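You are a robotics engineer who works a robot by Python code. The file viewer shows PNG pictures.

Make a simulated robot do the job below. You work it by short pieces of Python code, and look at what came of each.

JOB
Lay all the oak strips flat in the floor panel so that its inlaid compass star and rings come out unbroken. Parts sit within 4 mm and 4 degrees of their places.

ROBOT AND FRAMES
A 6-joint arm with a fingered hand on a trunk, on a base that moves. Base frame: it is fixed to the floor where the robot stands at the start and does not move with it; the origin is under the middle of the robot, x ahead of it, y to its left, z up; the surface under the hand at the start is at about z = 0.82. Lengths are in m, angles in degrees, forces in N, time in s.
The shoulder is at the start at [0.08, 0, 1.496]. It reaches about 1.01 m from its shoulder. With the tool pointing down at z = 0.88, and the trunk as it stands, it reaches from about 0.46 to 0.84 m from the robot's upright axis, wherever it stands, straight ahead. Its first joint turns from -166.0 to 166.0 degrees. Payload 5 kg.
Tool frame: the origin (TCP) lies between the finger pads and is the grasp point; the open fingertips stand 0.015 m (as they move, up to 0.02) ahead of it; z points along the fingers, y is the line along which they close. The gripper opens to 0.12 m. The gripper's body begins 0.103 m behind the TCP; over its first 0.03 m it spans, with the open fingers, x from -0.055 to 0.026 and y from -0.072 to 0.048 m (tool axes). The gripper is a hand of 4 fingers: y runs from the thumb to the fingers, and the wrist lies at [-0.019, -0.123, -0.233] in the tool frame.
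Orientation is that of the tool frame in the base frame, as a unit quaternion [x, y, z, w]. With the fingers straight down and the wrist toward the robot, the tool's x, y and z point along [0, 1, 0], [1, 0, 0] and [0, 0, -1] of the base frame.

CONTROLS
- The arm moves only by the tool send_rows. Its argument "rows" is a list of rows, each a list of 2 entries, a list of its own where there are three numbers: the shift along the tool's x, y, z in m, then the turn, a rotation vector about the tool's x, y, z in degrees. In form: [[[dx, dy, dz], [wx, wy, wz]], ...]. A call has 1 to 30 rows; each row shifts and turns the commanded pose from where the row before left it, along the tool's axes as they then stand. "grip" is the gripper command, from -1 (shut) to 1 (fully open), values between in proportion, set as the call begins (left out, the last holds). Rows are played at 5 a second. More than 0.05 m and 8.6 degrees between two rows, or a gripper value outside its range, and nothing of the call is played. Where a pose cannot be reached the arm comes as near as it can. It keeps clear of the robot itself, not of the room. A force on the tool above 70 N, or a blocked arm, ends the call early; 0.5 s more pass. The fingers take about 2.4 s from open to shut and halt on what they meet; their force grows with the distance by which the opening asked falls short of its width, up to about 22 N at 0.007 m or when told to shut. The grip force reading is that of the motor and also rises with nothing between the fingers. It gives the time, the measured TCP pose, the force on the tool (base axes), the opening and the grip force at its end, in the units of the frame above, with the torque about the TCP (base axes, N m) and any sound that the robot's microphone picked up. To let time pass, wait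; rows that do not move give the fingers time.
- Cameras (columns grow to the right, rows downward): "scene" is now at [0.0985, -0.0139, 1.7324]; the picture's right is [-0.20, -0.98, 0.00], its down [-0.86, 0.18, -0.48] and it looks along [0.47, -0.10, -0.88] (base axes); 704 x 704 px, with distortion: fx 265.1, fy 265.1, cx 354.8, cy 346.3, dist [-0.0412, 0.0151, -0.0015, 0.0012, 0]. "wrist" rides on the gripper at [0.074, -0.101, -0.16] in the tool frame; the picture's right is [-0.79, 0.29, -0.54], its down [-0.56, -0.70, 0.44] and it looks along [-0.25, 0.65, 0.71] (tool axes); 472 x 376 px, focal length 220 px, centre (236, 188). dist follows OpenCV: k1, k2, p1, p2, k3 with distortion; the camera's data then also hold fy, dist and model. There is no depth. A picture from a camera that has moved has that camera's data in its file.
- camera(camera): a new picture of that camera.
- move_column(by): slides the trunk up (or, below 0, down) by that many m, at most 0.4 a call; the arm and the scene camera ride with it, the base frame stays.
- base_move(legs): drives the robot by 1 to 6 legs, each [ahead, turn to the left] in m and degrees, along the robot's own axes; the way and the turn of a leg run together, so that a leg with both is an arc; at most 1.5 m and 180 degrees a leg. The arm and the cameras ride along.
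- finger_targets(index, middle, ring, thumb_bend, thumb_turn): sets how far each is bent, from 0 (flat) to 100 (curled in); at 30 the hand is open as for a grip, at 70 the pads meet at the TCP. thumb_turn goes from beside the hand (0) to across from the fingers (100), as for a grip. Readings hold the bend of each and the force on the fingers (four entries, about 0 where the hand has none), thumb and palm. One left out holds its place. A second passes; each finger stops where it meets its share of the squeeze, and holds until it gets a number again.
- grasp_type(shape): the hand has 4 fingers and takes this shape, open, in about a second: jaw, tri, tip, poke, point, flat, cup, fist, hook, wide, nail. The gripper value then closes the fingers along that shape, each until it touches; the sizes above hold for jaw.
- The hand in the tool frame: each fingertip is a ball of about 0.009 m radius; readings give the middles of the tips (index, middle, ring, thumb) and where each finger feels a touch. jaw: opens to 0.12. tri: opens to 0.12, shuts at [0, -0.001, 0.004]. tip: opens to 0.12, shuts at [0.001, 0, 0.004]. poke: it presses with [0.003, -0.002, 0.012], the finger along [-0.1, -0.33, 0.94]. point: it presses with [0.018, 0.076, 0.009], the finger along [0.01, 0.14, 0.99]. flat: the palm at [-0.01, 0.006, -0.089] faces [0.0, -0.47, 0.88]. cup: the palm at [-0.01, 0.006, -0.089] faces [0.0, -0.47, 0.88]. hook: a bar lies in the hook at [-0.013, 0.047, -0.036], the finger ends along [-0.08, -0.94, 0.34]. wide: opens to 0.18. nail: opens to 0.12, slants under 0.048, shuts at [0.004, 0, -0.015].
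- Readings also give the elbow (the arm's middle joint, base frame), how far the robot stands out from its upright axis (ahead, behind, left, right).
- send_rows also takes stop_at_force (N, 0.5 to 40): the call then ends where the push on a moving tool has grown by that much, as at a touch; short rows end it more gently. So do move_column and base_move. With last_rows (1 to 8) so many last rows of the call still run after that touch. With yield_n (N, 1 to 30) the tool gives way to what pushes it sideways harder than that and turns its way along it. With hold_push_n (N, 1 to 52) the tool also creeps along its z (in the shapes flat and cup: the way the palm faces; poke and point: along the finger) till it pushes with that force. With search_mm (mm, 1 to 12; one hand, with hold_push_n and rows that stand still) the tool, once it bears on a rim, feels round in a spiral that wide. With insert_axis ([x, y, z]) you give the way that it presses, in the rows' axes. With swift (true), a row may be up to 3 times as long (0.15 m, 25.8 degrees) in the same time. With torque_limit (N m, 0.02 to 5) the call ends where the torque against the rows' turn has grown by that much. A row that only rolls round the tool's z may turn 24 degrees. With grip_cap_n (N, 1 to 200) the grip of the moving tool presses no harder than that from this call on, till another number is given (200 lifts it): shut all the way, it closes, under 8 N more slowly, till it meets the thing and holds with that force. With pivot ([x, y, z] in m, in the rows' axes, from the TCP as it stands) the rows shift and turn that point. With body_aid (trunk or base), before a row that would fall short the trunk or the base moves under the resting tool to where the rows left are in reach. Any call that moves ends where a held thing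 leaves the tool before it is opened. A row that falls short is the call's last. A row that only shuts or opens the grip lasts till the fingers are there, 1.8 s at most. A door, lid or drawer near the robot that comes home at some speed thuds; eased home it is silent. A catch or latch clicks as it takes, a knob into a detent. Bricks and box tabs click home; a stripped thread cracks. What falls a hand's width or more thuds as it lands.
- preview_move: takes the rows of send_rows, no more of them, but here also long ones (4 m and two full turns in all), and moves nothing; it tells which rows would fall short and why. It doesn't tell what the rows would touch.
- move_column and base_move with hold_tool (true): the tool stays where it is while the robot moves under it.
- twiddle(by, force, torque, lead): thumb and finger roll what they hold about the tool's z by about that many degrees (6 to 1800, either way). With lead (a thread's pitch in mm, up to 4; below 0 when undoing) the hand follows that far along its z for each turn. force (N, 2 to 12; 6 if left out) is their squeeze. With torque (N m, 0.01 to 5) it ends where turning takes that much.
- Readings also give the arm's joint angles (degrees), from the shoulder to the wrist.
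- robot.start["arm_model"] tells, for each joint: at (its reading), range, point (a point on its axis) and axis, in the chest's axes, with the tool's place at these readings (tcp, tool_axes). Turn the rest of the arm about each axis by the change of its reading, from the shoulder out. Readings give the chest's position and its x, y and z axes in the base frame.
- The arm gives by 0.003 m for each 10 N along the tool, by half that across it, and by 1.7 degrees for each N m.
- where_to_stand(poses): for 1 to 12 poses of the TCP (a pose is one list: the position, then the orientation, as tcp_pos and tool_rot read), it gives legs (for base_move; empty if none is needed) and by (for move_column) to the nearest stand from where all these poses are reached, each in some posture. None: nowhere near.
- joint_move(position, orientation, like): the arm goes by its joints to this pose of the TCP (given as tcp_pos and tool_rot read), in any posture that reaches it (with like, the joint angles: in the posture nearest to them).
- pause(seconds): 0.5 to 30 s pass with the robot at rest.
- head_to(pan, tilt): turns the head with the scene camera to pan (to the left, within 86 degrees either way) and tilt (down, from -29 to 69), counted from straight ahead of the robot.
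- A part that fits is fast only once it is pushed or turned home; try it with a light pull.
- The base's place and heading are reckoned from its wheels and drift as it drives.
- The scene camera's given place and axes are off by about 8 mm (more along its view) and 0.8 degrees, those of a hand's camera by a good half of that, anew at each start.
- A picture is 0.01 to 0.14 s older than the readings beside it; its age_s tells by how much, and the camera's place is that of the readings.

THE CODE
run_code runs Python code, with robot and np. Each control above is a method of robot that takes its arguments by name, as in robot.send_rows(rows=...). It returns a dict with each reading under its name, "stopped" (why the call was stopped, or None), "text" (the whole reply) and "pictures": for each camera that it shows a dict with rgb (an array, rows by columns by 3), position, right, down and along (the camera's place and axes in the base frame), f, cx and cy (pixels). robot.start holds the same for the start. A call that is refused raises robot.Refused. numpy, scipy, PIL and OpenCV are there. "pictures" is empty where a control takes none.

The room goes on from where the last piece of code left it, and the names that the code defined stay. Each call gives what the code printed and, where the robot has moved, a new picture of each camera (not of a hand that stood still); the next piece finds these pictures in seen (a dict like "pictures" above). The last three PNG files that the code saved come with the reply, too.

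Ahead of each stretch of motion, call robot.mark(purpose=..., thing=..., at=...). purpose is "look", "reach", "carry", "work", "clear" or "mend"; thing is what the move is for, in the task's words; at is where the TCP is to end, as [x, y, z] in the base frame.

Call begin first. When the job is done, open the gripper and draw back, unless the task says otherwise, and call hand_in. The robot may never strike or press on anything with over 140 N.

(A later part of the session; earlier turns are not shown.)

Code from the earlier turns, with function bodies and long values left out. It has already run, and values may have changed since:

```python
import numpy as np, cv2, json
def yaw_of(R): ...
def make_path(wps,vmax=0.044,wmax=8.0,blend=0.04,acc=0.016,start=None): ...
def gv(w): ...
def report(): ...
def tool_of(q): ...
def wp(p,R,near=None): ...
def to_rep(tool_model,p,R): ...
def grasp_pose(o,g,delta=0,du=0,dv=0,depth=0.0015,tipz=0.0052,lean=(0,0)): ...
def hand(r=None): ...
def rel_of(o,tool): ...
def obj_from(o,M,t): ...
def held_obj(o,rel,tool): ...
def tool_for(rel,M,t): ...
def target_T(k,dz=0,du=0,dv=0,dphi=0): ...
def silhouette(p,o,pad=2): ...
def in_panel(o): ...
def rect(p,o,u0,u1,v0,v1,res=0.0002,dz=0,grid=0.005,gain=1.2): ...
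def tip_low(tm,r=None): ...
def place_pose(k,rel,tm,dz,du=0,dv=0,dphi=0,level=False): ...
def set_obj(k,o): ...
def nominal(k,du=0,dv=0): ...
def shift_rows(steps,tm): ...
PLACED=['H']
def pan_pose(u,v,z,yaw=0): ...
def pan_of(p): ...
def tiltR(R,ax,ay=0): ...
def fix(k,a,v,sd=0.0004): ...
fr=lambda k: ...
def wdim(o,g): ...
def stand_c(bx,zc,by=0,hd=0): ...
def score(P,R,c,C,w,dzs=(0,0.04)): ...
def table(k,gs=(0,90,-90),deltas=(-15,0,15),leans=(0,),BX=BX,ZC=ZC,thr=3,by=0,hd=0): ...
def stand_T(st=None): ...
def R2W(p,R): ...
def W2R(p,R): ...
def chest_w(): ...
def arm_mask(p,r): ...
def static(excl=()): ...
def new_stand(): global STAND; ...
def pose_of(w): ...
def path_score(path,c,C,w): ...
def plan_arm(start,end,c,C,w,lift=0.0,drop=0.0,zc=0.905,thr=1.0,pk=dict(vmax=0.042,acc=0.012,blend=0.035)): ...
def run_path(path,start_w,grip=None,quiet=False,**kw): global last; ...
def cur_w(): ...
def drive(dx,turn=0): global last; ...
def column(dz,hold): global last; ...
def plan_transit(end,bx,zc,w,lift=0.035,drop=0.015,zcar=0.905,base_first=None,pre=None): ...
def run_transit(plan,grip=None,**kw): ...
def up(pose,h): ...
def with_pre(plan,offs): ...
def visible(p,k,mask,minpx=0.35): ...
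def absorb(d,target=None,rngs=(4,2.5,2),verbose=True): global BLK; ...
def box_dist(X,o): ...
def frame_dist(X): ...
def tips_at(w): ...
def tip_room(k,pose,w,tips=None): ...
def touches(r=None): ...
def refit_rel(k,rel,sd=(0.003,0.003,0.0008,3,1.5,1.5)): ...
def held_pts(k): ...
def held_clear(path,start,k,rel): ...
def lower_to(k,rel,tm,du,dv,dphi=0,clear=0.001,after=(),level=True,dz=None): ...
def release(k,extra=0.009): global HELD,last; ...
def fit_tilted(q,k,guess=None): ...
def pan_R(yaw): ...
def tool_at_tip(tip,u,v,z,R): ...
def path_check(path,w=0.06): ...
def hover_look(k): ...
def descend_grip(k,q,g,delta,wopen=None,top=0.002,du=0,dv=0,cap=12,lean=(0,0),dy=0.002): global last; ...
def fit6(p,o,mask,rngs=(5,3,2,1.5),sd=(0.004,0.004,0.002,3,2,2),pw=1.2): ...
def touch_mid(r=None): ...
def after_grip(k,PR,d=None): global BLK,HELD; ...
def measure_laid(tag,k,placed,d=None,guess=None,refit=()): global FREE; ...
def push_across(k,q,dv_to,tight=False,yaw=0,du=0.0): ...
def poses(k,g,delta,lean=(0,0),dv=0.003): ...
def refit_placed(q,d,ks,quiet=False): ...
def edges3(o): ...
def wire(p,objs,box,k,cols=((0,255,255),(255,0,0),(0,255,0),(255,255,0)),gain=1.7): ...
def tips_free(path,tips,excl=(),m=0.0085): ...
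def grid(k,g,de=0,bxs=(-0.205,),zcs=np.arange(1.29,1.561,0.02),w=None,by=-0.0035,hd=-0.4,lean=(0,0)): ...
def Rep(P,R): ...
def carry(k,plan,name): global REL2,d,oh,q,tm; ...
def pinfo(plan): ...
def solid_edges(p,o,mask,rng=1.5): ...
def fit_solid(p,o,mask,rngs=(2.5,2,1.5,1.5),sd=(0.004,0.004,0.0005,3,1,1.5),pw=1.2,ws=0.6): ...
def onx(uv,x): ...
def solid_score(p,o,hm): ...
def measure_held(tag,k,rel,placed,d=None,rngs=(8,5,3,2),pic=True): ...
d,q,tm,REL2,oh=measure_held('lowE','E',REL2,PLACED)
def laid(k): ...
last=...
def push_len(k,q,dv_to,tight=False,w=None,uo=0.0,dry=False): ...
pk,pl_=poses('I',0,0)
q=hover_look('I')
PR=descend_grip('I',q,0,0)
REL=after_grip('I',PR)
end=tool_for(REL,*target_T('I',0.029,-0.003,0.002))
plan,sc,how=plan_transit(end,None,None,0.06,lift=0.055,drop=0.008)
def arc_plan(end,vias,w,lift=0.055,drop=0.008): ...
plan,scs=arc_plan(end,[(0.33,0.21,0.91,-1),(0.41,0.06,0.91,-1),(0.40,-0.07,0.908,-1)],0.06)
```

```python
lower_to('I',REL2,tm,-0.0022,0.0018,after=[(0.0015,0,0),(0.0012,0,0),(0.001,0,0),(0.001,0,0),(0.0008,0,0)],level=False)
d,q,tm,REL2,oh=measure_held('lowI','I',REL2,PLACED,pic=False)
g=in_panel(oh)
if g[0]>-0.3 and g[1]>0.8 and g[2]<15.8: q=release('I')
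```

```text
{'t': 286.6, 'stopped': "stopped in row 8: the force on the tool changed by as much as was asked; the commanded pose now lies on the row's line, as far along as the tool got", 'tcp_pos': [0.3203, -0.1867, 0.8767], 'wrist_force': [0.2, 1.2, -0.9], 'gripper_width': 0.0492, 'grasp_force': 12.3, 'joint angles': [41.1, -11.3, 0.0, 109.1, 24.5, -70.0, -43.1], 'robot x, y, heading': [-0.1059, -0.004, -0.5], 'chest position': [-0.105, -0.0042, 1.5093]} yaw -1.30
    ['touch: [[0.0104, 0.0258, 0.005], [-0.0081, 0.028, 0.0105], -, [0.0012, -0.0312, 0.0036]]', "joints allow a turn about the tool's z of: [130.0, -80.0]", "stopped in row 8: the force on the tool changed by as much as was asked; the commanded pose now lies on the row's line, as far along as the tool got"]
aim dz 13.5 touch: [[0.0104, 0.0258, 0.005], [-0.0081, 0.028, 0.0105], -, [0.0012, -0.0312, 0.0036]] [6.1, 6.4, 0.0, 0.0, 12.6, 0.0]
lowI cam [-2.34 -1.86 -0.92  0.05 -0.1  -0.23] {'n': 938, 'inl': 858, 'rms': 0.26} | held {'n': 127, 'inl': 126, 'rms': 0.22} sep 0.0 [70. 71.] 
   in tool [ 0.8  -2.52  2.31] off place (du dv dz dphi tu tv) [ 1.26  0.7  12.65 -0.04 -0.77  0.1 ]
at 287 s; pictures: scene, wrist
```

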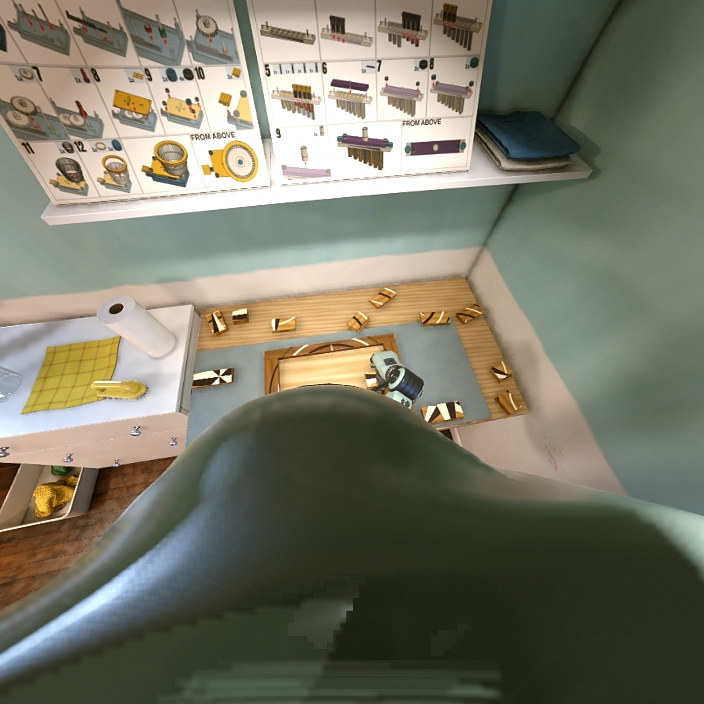

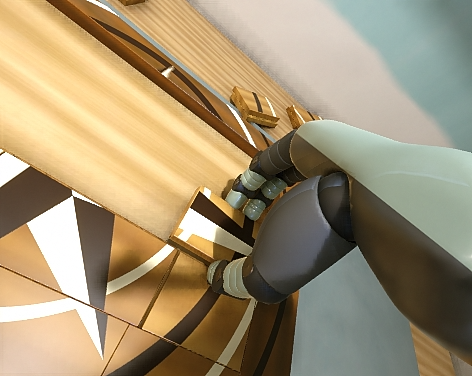

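```python
q=release('I')
```

```text
w 0.0613 F 0.1 [0.1, 0.0, 0.0, 0.0, 0.0, 0.0] tips [[0.0107, 0.0403, 0.0043], [-0.011, 0.0398, 0.004], [-0.0334, -0.0078, -0.0665], [-0.0005, -0.0406, 0.0033]] force [0.3, 0.1, -0.1]
no touch
laidI91 I flat [-1.24 -1.03  0.29] {'n': 171, 'inl': 170, 'rms': 0.21} | free [-1.14 -0.84 -0.41  0.46 -0.33  0.57] {'n': 171, 'inl': 171, 'rms': 0.2}
   cam [-2.37 -1.86 -0.96  0.05 -0.12 -0.24] {'n': 949, 'inl': 859, 'rms': 0.26}
at 288 s; pictures: scene, wrist, a.png
```

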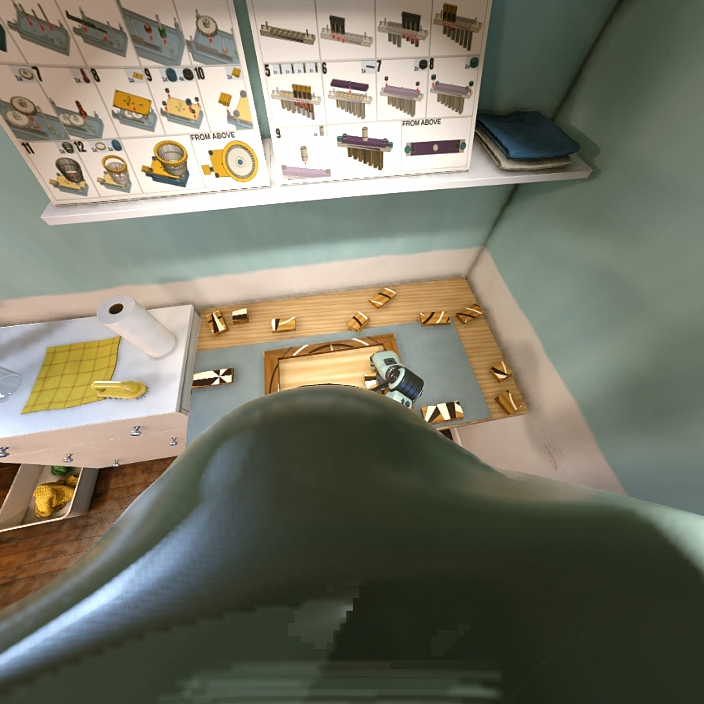

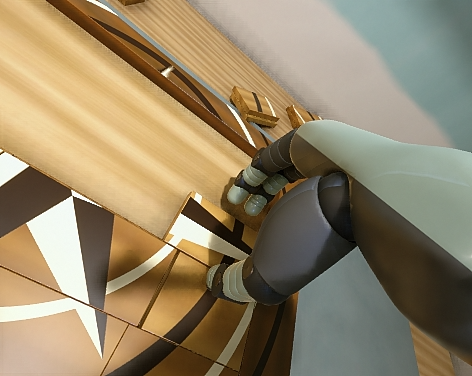

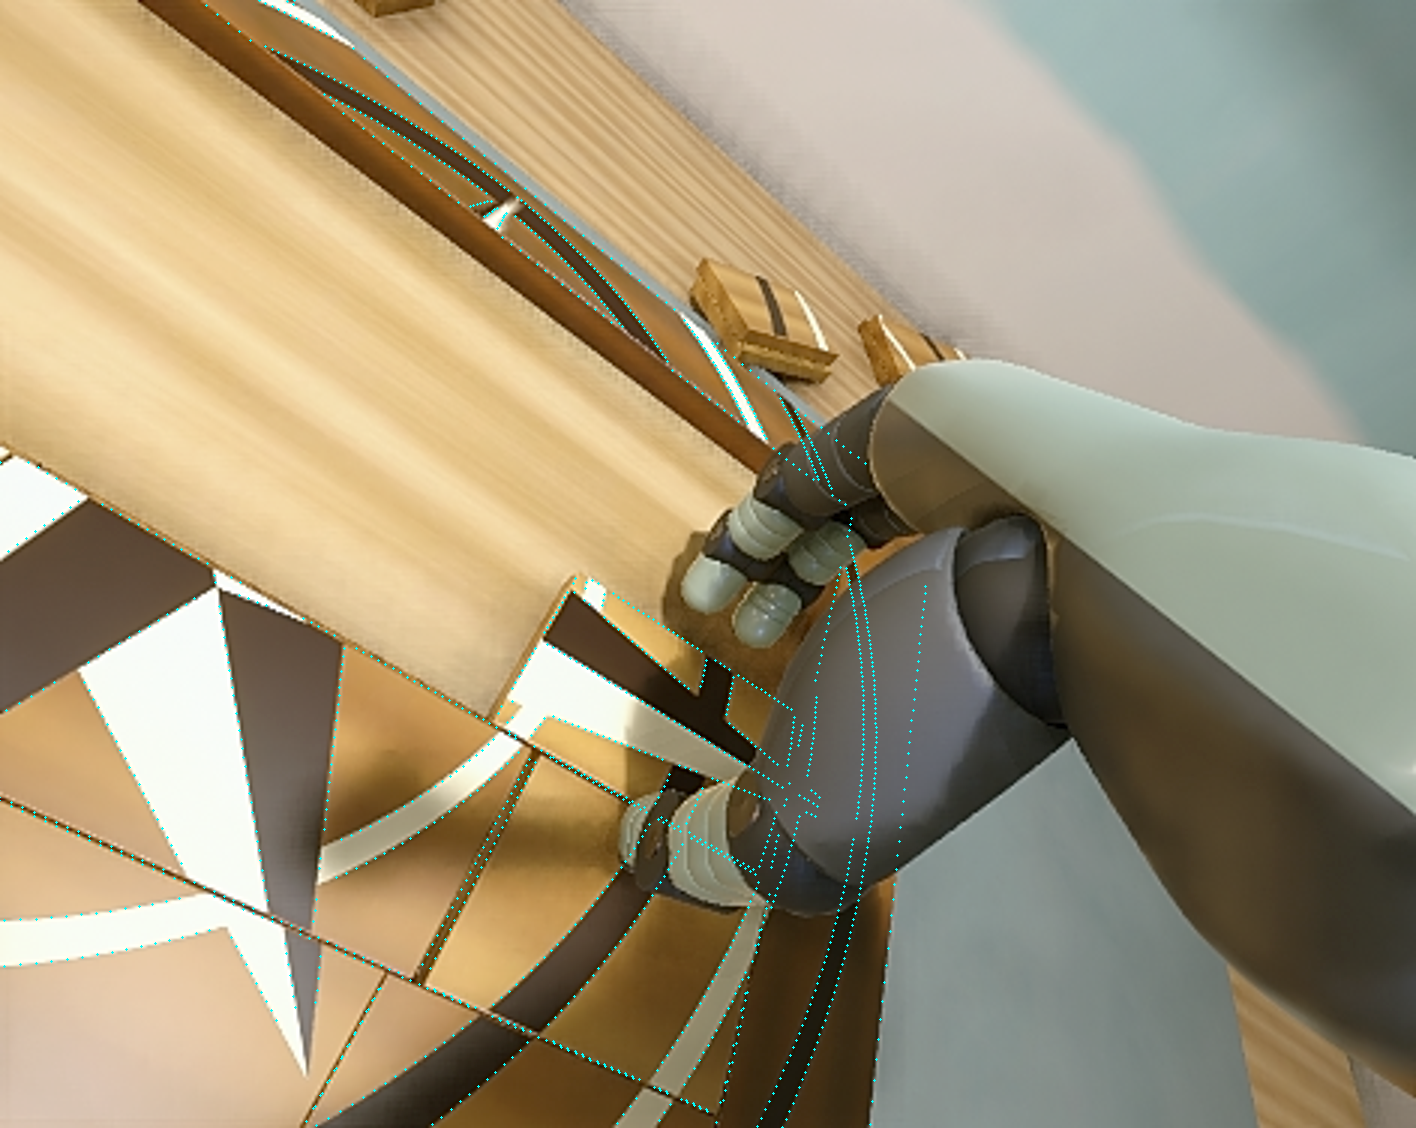

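```python
grid('A',90,0,(-0.04,-0.025,-0.015,-0.005,0.005),w=0.12); grid('B',-90,-10,(-0.06,-0.04,-0.025,-0.015,-0.005,0.005)); grid('B',-90,0,(-0.06,-0.04,-0.025,-0.015,-0.005,0.005)); grid('B',-90,-5,(-0.04,-0.025,-0.015,-0.005,0.005))
print(tip_room('A',poses('A',90,0)[0],0.12),tip_room('B',poses('B',-90,-10)[0],0.08))
```

```text
A 90 0 yaws 19 89    zc    1.29    1.31    1.33    1.35    1.37    1.39    1.41    1.43    1.45    1.47    1.49    1.51    1.53    1.55
        bx -0.040        16/ -9  16/ -9  16/ -9  15/ -7  13/ -4  11/ -1   8/  2   4/  5  -4/  7  -9/ 10  -9/ 13  -9/ 12  -9/ 12  -9/ 12
        bx -0.025        16/ -9  16/ -9  16/ -9  16/ -7  16/ -4  14/ -1  11/  2   9/  5   5/  7  -3/  9  -9/  8  -9/  8  -9/  8  -9/  8
        bx -0.015        16/ -9  16/ -9  16/ -9  16/ -7  16/ -4  15/ -1  13/  2  11/  5   8/  7   3/  6  -9/  6  -9/  5  -9/  5  -9/  5
        bx -0.005        16/ -9  16/ -9  16/ -9  16/ -7  16/ -4  16/ -1  15/  2  13/  5  10/  4   6/  3   1/  3  -9/  2  -9/  3  -9/  2
        bx 0.005        16/ -9  16/ -9  16/ -9  16/ -7  16/ -4  16/ -1  16/  2  14/  2  12/  1   9/  0   5/ -0  -9/ -0  -9/ -0  -9/ -0
B -90 -10 yaws 82 -101    zc    1.29    1.31    1.33    1.35    1.37    1.39    1.41    1.43    1.45    1.47    1.49    1.51    1.53    1.55
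        bx -0.060        -9/ -9  -9/ -9  -9/ -9  -9/ -9  -9/ -9  -9/ -9  -9/ -8  -9/ -5  -9/ -2  -9/  0  -9/  3  -9/  6  -9/  8  -9/ 11
        bx -0.040         7/ -9   4/ -9   1/ -9  -9/ -9  -9/ -9  -9/ -9  -9/ -8  -9/ -5  -9/ -2  -9/  0  -9/  3  -9/  6  -9/  8  -9/  8
        bx -0.025        11/ -9   9/ -9   7/ -9   4/ -9  -1/ -9  -9/ -9  -9/ -8  -9/ -5  -9/ -2  -9/  0  -9/  3  -9/  4  -9/  4  -9/  4
        bx -0.015        13/ -9  12/ -9  10/ -9   8/ -9   5/ -9  -0/ -9  -9/ -8  -9/ -5  -9/ -2  -9/  0  -9/  1  -9/  1  -9/  1  -9/  1
        bx -0.005        13/ -9  13/ -9  13/ -9  11/ -9   8/ -9   5/ -9  -0/ -8  -9/ -5  -9/ -2  -9/ -1  -9/ -2  -9/ -2  -9/ -2  -9/ -2
        bx 0.005        13/ -9  13/ -9  13/ -9  13/ -9  11/ -9   8/ -9   5/ -8  -1/ -5  -9/ -3  -9/ -4  -9/ -5  -9/ -5  -9/ -5  -9/ -5
B -90 0 yaws 92 -91    zc    1.29    1.31    1.33    1.35    1.37    1.39    1.41    1.43    1.45    1.47    1.49    1.51    1.53    1.55
        bx -0.060        -9/ -9  -9/ -9  -9/ -9  -9/ -9  -9/ -7  -9/ -5  -9/ -2  -9/  1  -9/  4  -9/  6  -9/  8  -9/  7  -9/  7  -9/  7
        bx -0.040        -9/ -9  -9/ -9  -9/ -9  -9/ -9  -9/ -8  -9/ -5  -9/ -2  -9/  1  -9/  3  -9/  2  -9/  2  -9/  2  -9/  2  -9/  2
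        bx -0.025         3/ -9   1/ -9  -9/ -9  -9/ -9  -9/ -8  -9/ -5  -9/ -2  -9/  0  -9/ -1  -9/ -2  -9/ -2  -9/ -3  -9/ -2  -9/ -2
        bx -0.015         3/ -9   3/ -9   2/ -9  -9/ -9  -9/ -8  -9/ -5  -9/ -2  -9/ -3  -9/ -4  -9/ -5  -9/ -5  -9/ -5  -9/ -5  -9/ -5
        bx -0.005         3/ -9   3/ -9   3/ -9   3/ -9  -4/ -7  -9/ -4  -9/ -4  -9/ -6  -9/ -7  -9/ -8  -9/ -8  -9/ -8  -9/ -8  -9/ -8
        bx 0.005         3/ -9   3/ -9   3/ -9   3/ -9   3/ -7  -2/ -5  -9/ -7  -9/ -9  -9/ -9  -9/ -9  -9/ -9  -9/ -9  -9/ -9  -9/ -9
B -90 -5 yaws 87 -96    zc    1.29    1.31    1.33    1.35    1.37    1.39    1.41    1.43    1.45    1.47    1.49    1.51    1.53    1.55
        bx -0.040         2/ -9  -9/ -9  -9/ -9  -9/ -9  -9/ -9  -9/ -8  -9/ -5  -9/ -2  -9/  1  -9/  3  -9/  5  -9/  5  -9/  5  -9/  5
        bx -0.025         8/ -9   6/ -9   3/ -9  -9/ -9  -9/ -9  -9/ -8  -9/ -5  -9/ -2  -9/  1  -9/  1  -9/  1  -9/  1  -9/  1  -9/  1
        bx -0.015         8/ -9   8/ -9   7/ -9   4/ -9  -2/ -9  -9/ -8  -9/ -5  -9/ -2  -9/ -1  -9/ -2  -9/ -2  -9/ -2  -9/ -2  -9/ -2
        bx -0.005         8/ -9   8/ -9   8/ -9   8/ -9   4/ -9  -1/ -8  -9/ -5  -9/ -3  -9/ -4  -9/ -5  -9/ -5  -9/ -5  -9/ -5  -9/ -5
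        bx 0.005         8/ -9   8/ -9   8/ -9   8/ -9   8/ -9   5/ -8  -1/ -5  -9/ -6  -9/ -7  -9/ -8  -9/ -8  -9/ -8  -9/ -8  -9/ -8
{'A': [7.3, 7.3, 8.8]} {'A': [7.1, 16.9, 99.5], 'B': [10.7, 6.8, 10.2]}
at 288 s; pictures: none, as the robot has not moved
```

```python
pk,pl_=poses('A',90,0)
plan,sc,how=plan_transit(up(pk,0.045),-0.018,1.445,0.12,lift=0.035,drop=0.0); print(sc,how,pinfo(plan))
print(np.array([np.r_[p,yaw_of(R)] for p,R in plan[0][1]]).round(3))
```

```text
5.769061761058325 (1, 0, ('col', 'base'), (0, 0, 0.5), (0, 0, 0.5), array([0.609, 0.414, 0.887]), 19) [('arm', 20), ('col', -0.064), ('base', 0.083), ('arm2', '')]
[[ 0.325 -0.184  0.884 -1.094]
 [ 0.326 -0.182  0.902 -1.017]
 [ 0.338 -0.156  0.911 -0.137]
 [ 0.356 -0.119  0.909  1.138]
 [ 0.373 -0.081  0.908  2.412]
 [ 0.391 -0.044  0.906  3.687]
 [ 0.409 -0.007  0.905  4.961]
 [ 0.426  0.03   0.903  6.235]
 [ 0.444  0.068  0.901  7.51 ]
 [ 0.462  0.105  0.9    8.784]
 [ 0.48   0.142  0.898 10.059]
 [ 0.497  0.179  0.897 11.333]
 [ 0.515  0.217  0.895 12.608]
 [ 0.533  0.254  0.894 13.882]
 [ 0.551  0.291  0.892 15.156]
 [ 0.568  0.328  0.891 16.431]
 [ 0.586  0.366  0.889 17.705]
 [ 0.599  0.392  0.888 18.616]
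 [ 0.606  0.408  0.887 19.162]
 [ 0.609  0.414  0.887 19.344]]
at 288 s; pictures: none, as the robot has not moved
```

```python
robot.mark(purpose='reach',thing='oak strip (middle row, left end)',at=Rep(*pk))
run_transit(plan,grip=1)
q=hover_look('A'); hand(); print(tip_room('A',poses('A',90,0)[0],0.12,np.array(last['fingertips'])[[0,1,3]]))
```

```text
{'t': 294.2, 'stopped': None, 'tcp_pos': [0.6073, 0.4123, 0.8876], 'wrist_force': [0.0, 0.4, -0.2], 'gripper_width': 0.1148, 'grasp_force': 0.0, 'joint angles': [-34.7, 40.5, 0.0, 49.2, -10.8, -54.4, 18.8], 'robot x, y, heading': [-0.1059, -0.004, -0.5], 'chest position': [-0.1063, -0.0038, 1.445]} yaw 19.06
{'t': 295.4, 'stopped': None, 'tcp_pos': [0.6902, 0.4113, 0.8883], 'wrist_force': [0.1, -0.5, 0.5], 'gripper_width': 0.1148, 'grasp_force': 0.0, 'joint angles': [-34.7, 40.7, 0.0, 48.9, -10.8, -54.3, 18.8], 'robot x, y, heading': [-0.0193, -0.0027, -0.5], 'chest position': [-0.0247, -0.0044, 1.4459]} yaw 19.06
st10 drift [1.79 1.08 0.18] {'n': 2920, 'inl': 2751, 'rms': 0.25} base [-0.0229 -0.0045  1.4459] hd -0.25
{'t': 296.1, 'stopped': None, 'tcp_pos': [0.6919, 0.4115, 0.8869], 'wrist_force': [-0.3, -0.2, 0.0], 'gripper_width': 0.1148, 'grasp_force': 0.1, 'joint angles': [-34.6, 41.0, 0.0, 48.2, -10.8, -53.8, 18.9], 'robot x, y, heading': [-0.0193, -0.0027, -0.6], 'chest position': [-0.0214, -0.0037, 1.4455]} yaw 19.06
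    ["joints allow a turn about the tool's z of: [30.0, -50.0]"]
cam [0.2 0.4 0.2] {'A': (231, 0.14, [0.0, -0.0, -0.0]), 'B': (50, 0.2, [-0.0, 0.1, -0.0])}
('A',) x=0.6970 y=0.4150 phi=-70.6685 u0=-0.1996 u1=-0.0963 v0=-0.0281 v1=0.0281 dz=-0.0000 tu=-0.0006 tv=-0.0034
w 0.1148 F 0.1 [0.0, 0.0, 0.0, 0.0, 0.1, 0.1] tips [[0.0118, 0.0693, 0.0042], [-0.0127, 0.0685, 0.0042], [-0.0323, -0.008, -0.0647], [0.0002, -0.0699, 0.001]] force [-0.3, -0.2, 0.0]
{'A': [7.6, 6.8, 8.3]}
at 296 s; pictures: scene, wrist, a.png
```

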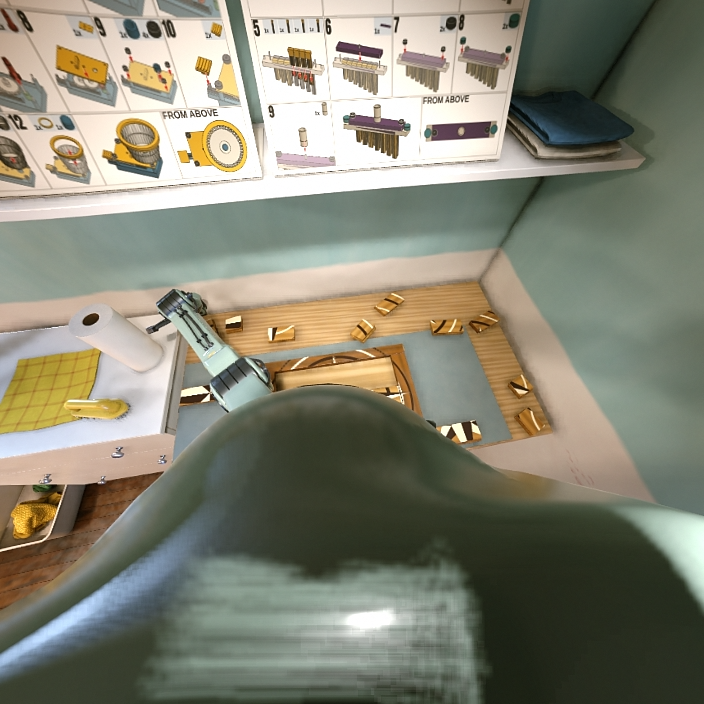

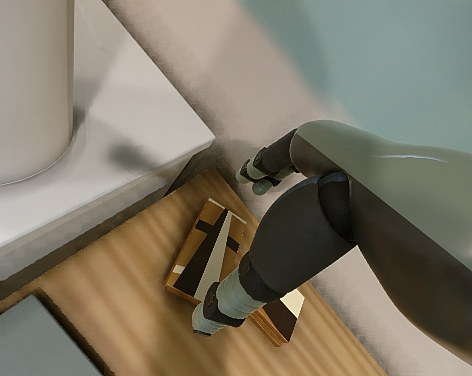

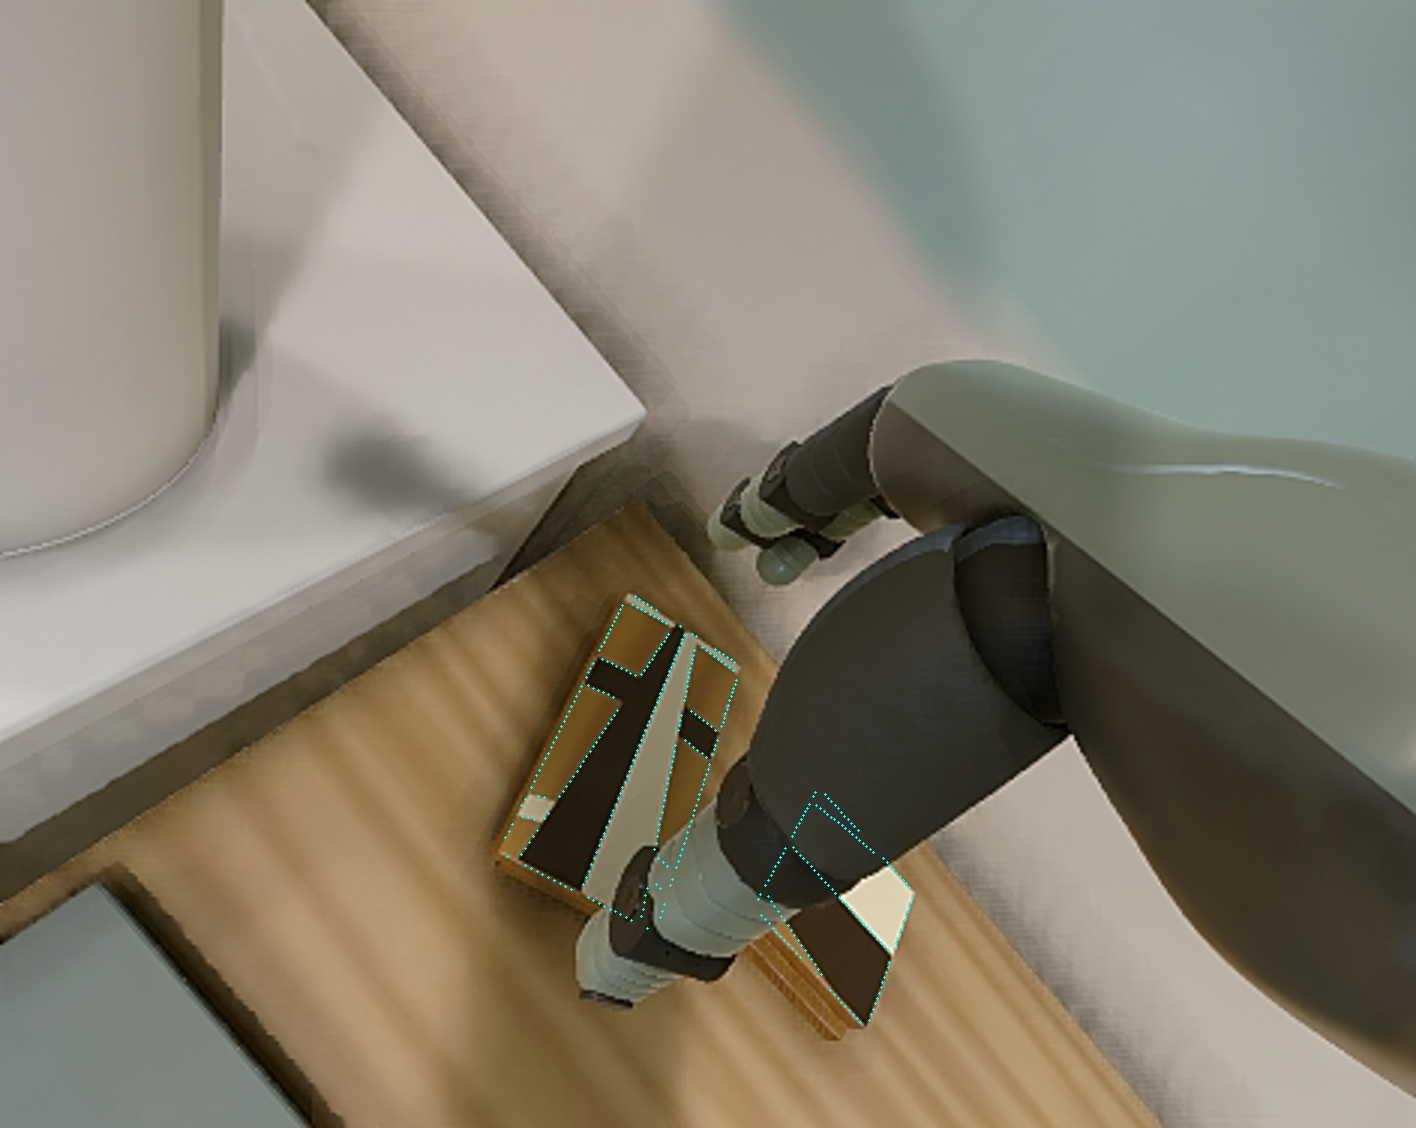

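```python
PR=descend_grip('A',q,90,0,dv=0.0025,top=0.0013,dy=0.001); REL=after_grip('A',PR)
end=tool_for(REL,*target_T('A',0.029,0.003,0.002))
plan,sc,how=plan_transit(end,None,None,0.105,lift=0.055,drop=0.008); print(sc,how,len(plan[0][1]),held_clear(plan[0][1],plan[0][2],'A',REL))
c,C=chest_w(); print(path_score(plan[0][1],c,C,0.105).round(0))
```

```text
w 0.0977 F 11.8 [5.3, 6.2, 0.0, 0.1, 11.5, 0.0] tips [[0.0113, 0.0609, 0.0049], [-0.0122, 0.06, 0.0044], [-0.0331, -0.0077, -0.0721], [0.0001, -0.0569, 0.0032]] force [0.1, 0.2, 0.0]
touch: [[0.0117, 0.0542, 0.0034], [-0.0121, 0.0538, 0.0042], -, [-0.0001, -0.0508, 0.0032]]
arm error [0.3 0.5 0. ] {'n': 83, 'inl': 79, 'rms': 0.16} | strip moved [4.  1.5 0. ] -0.6 [0.1 0. ] {'n': 122, 'inl': 121, 'rms': 0.1} in tool [2.26 2.79 1.3 ]
7.72462733529737 (0, 0, 0.5) 16 [25. 25. 28. 36. 36. 37. 48. 20. 17. 17. 17. 18. 18. 19. 17. 12.]
[10. 13. 18. 25. 30. 35. 38. 38. 34. 30. 25. 20. 14. 10.  8.  8.]
at 300 s; pictures: scene, wrist, a.png
```

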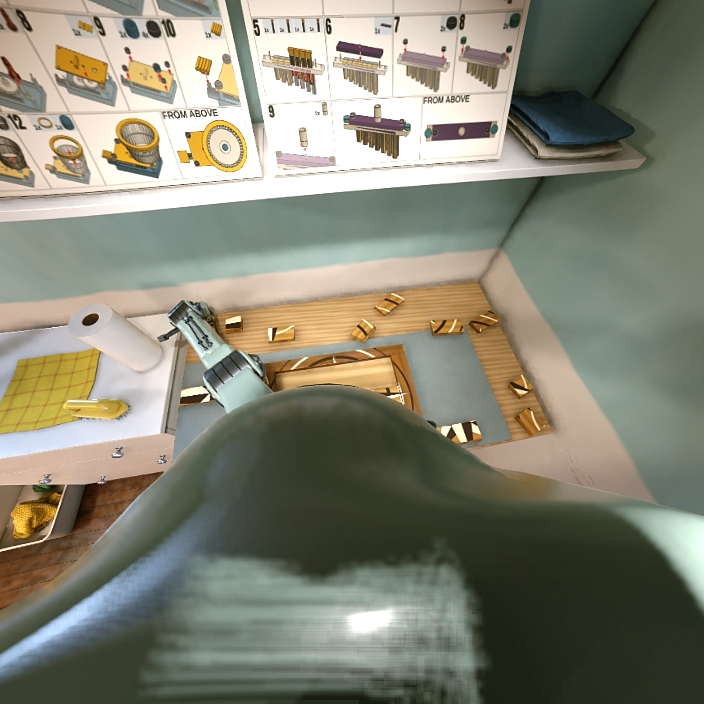

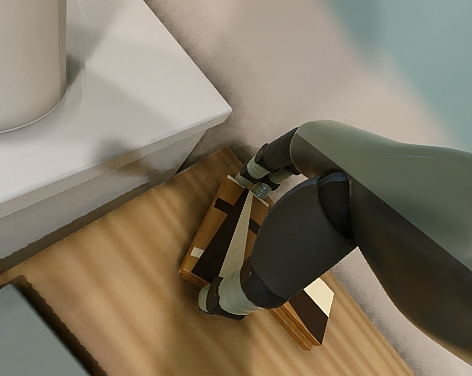

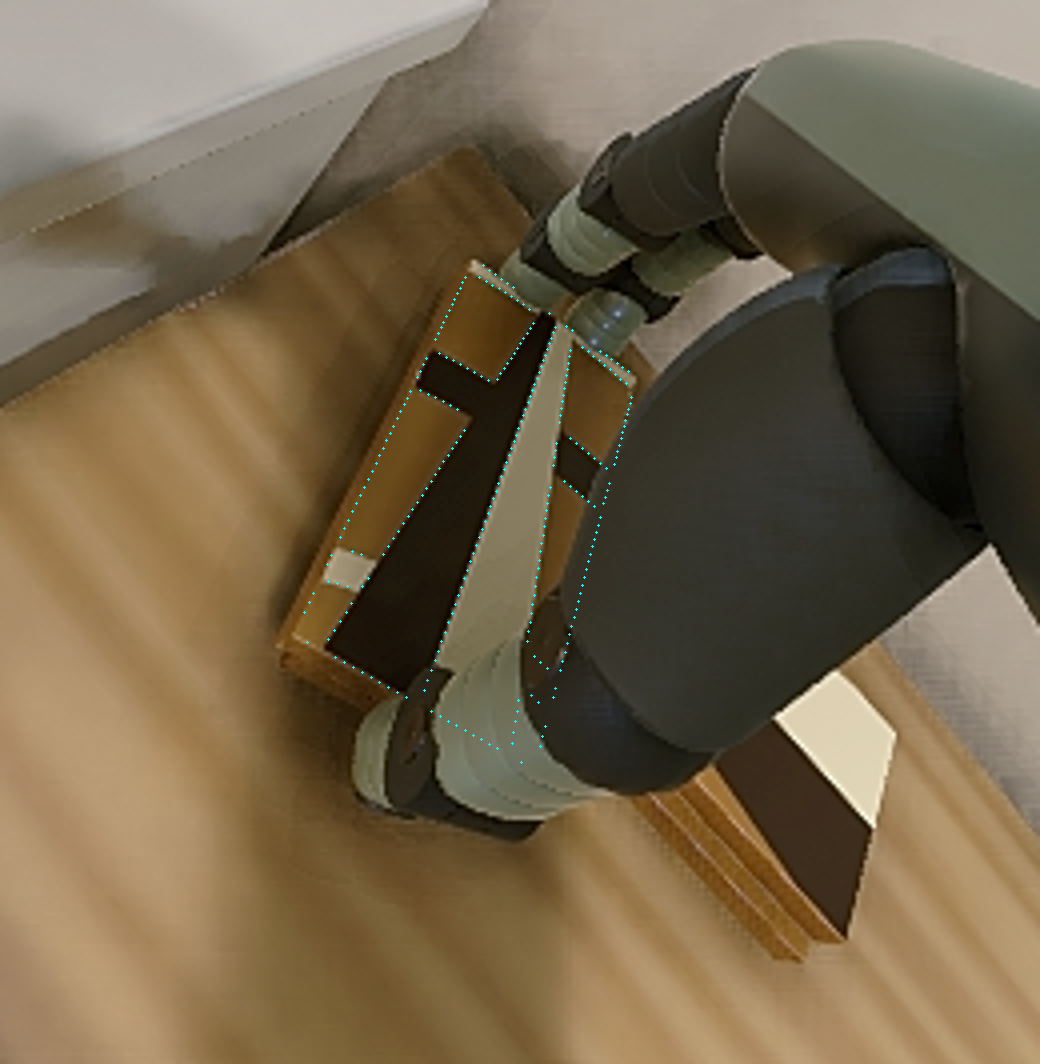

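```python
plan,sc,how=plan_transit(end,None,None,0.105,lift=0.062,drop=0.01); assert sc>3
carry('A',plan,'oak strip (middle row, left end)')
```

```text
{'t': 303.9, 'stopped': None, 'tcp_pos': [0.333, 0.1084, 0.8902], 'wrist_force': [0.0, -0.3, 0.0], 'gripper_width': 0.0987, 'grasp_force': 11.9, 'joint angles': [1.7, -11.5, 0.0, 122.1, 39.2, -106.7, -78.4], 'robot x, y, heading': [-0.0193, -0.0027, -0.5], 'chest position': [-0.021, -0.0038, 1.4455]} yaw 89.08
    ['touch: [[0.0116, 0.0539, 0.0043], [-0.0113, 0.0537, 0.0038], -, [0.0002, -0.0497, 0.004]]', "joints allow a turn about the tool's z of: [10.0, -10.0]"]
hovA cam [ 2.68  2.61 -0.08 -0.34 -0.    0.04] {'n': 1278, 'inl': 1170, 'rms': 0.31} | held {'n': 156, 'inl': 150, 'rms': 0.14} sep 0.1 [83. 84.] 
   in tool [2.51 2.25 1.35] off place (du dv dz dphi tu tv) [ 3.84  4.25 27.98  0.67  0.4  -0.09]
    Q [-0.24 -0.44  0.  ] -> [-0.11 -0.61  0.06] {'n': 322, 'inl': 288, 'rms': 0.26}
    N [-0.35 -0.43 -0.1 ] -> [ 0.   -0.39 -0.31] {'n': 71, 'inl': 70, 'rms': 0.26}
    G [-0.22 -1.51  0.12] -> [-0.23 -1.58  0.15] {'n': 198, 'inl': 187, 'rms': 0.29}
    F [-0.96 -0.98  0.09] -> [-1.   -0.94 -0.2 ] {'n': 273, 'inl': 266, 'rms': 0.31}
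at 304 s; pictures: scene, wrist, b.png, a.png
```

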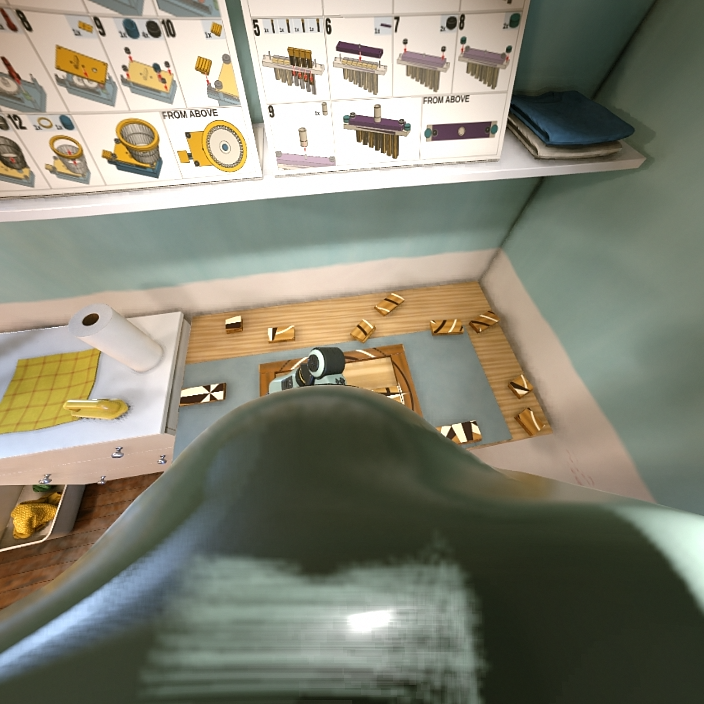

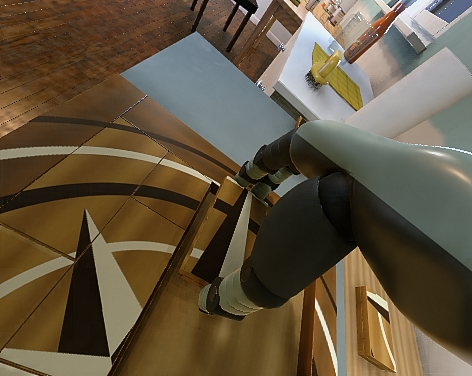

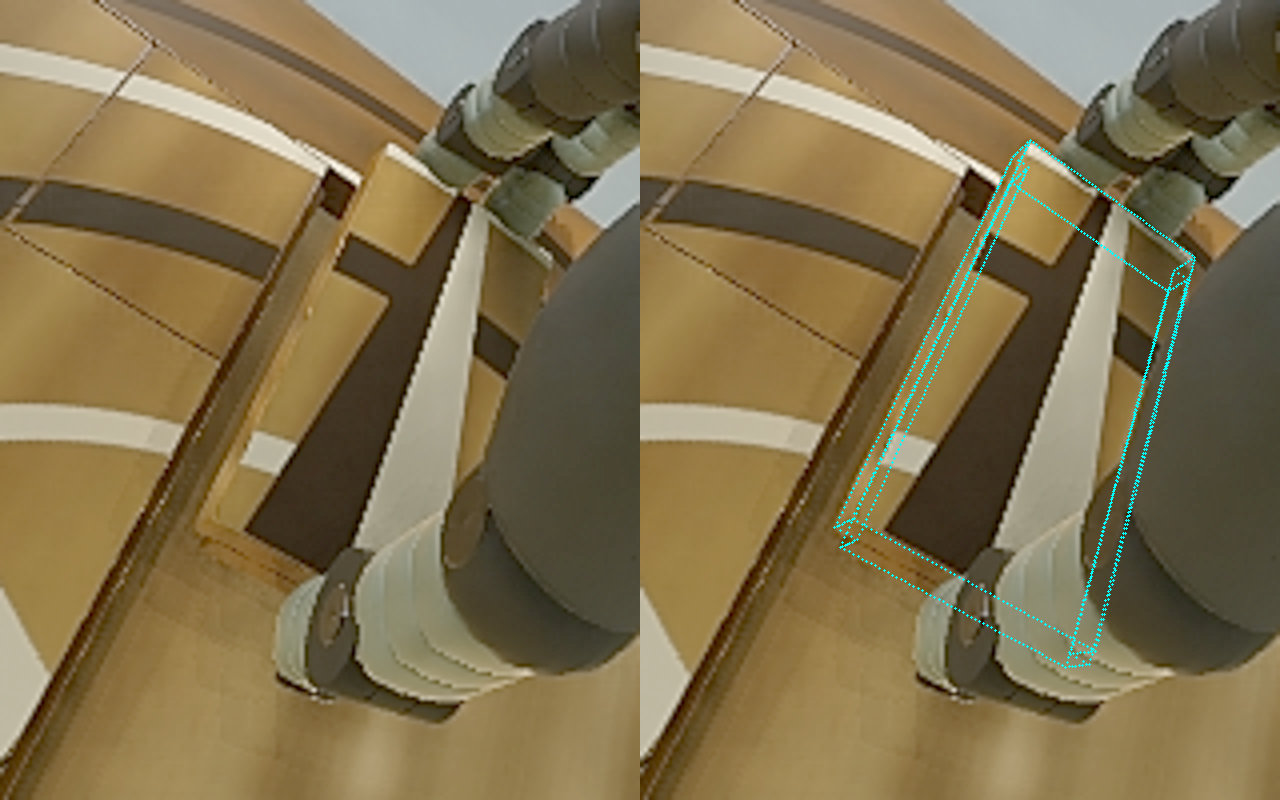

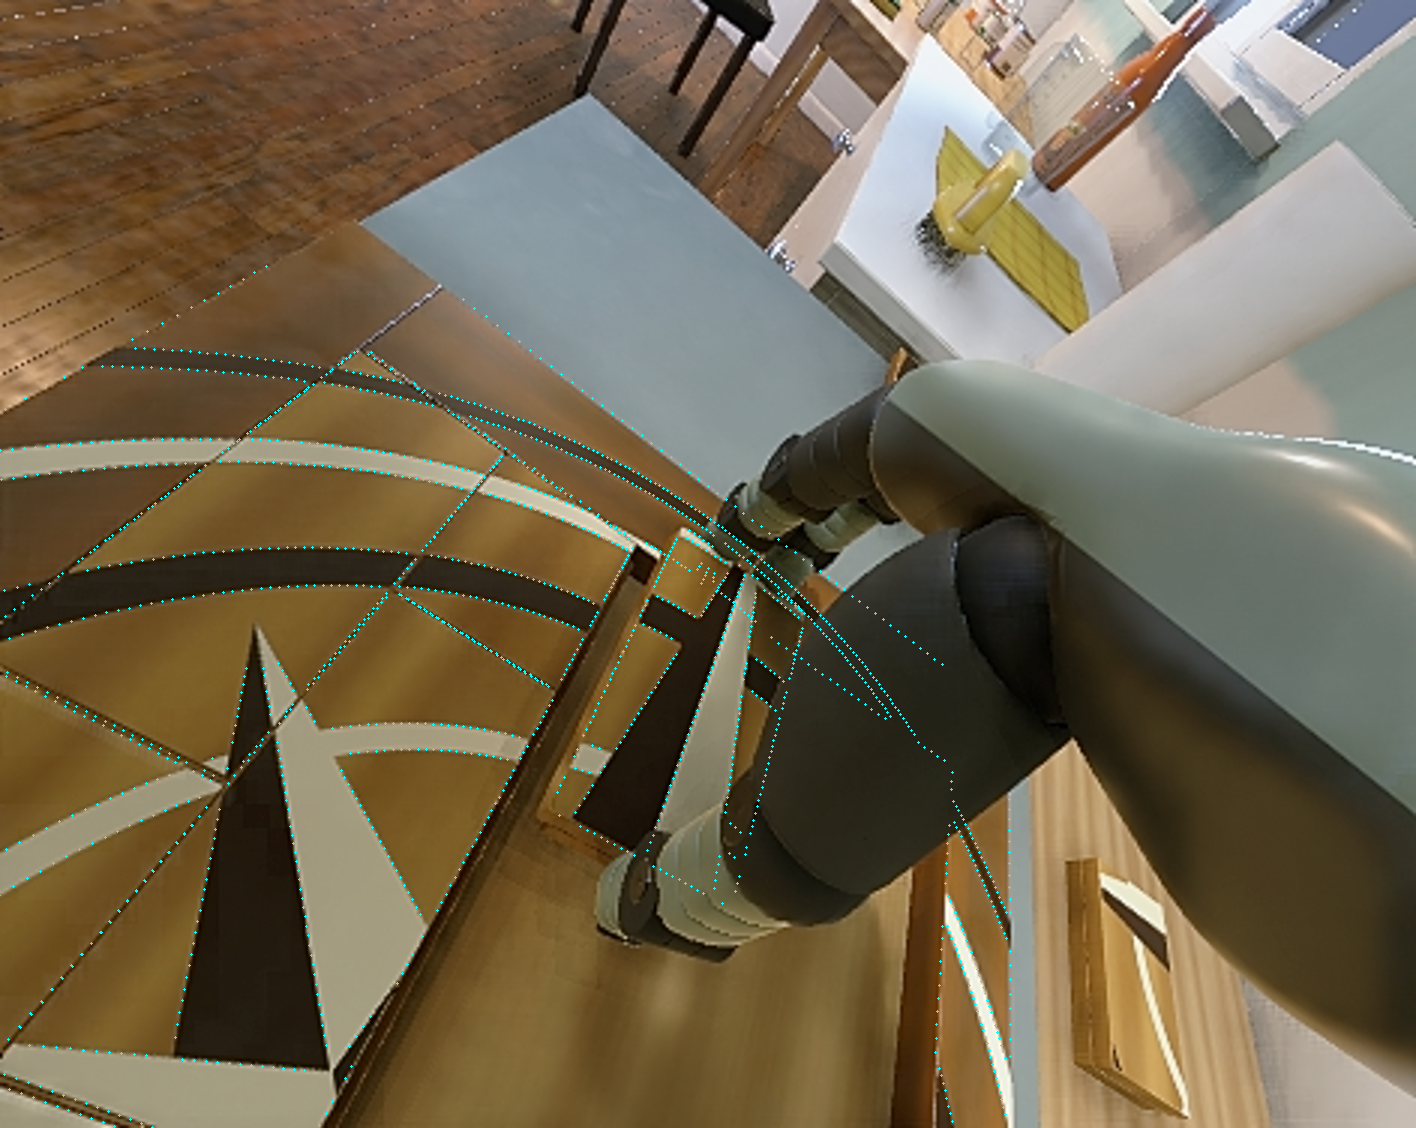

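```python
lower_to('A',REL2,tm,0.0022,0.0016,after=[(-0.0013,0,0),(-0.001,0,0),(-0.0008,0,0),(-0.0006,0,0),(-0.0006,0,0)],level=False)
d,q,tm,REL2,oh=measure_held('lowA','A',REL2,PLACED,pic=False)
g=in_panel(oh)
if g[0]<0.4 and g[1]>0.3 and g[2]<16: q=release('A')
```

```text
{'t': 306.2, 'stopped': None, 'tcp_pos': [0.3273, 0.1137, 0.878], 'wrist_force': [-1.3, -2.3, -1.3], 'gripper_width': 0.0986, 'grasp_force': 12.5, 'joint angles': [0.4, -12.5, 0.0, 120.8, 38.4, -103.9, -78.6], 'robot x, y, heading': [-0.0193, -0.0027, -0.6], 'chest position': [-0.0212, -0.0042, 1.4455]} yaw 88.63
    ['touch: [[0.012, 0.0529, 0.0042], [-0.0119, 0.0535, 0.004], -, [-0.0008, -0.0501, 0.0036]]', "joints allow a turn about the tool's z of: [10.0, -20.0]"]
aim dz 14.4 touch: [[0.012, 0.0529, 0.0042], [-0.0119, 0.0535, 0.004], -, [-0.0008, -0.0501, 0.0036]] [4.9, 5.5, 0.0, 0.0, 12.6, 0.0]
lowA cam [ 2.95  2.24  0.25 -0.24  0.08  0.07] {'n': 1228, 'inl': 1138, 'rms': 0.27} | held {'n': 153, 'inl': 146, 'rms': 0.12} sep 0.1 [91. 91.] 
   in tool [2.33 1.77 1.36] off place (du dv dz dphi tu tv) [-0.88  1.21 15.07  0.16  0.83 -0.23]
w 0.11 F 0.1 [0.0, 0.0, 0.0, 0.1, 0.1, 0.1] tips [[0.0118, 0.0643, 0.0051], [-0.0119, 0.0636, 0.0044], [-0.0333, -0.0083, -0.067], [0.0002, -0.0664, 0.0028]] force [-0.3, -0.2, -0.5]
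no touch
laidA97 A flat [ 0.24  3.24 -0.37] {'n': 209, 'inl': 200, 'rms': 0.15} | free [-0.34  3.55 -0.73 -0.45  0.52 -0.28] {'n': 207, 'inl': 207, 'rms': 0.16}
   cam [ 2.83  2.45  1.52 -0.16 -0.    0.09] {'n': 1219, 'inl': 1131, 'rms': 0.26}
at 308 s; pictures: scene, wrist, a.png
```

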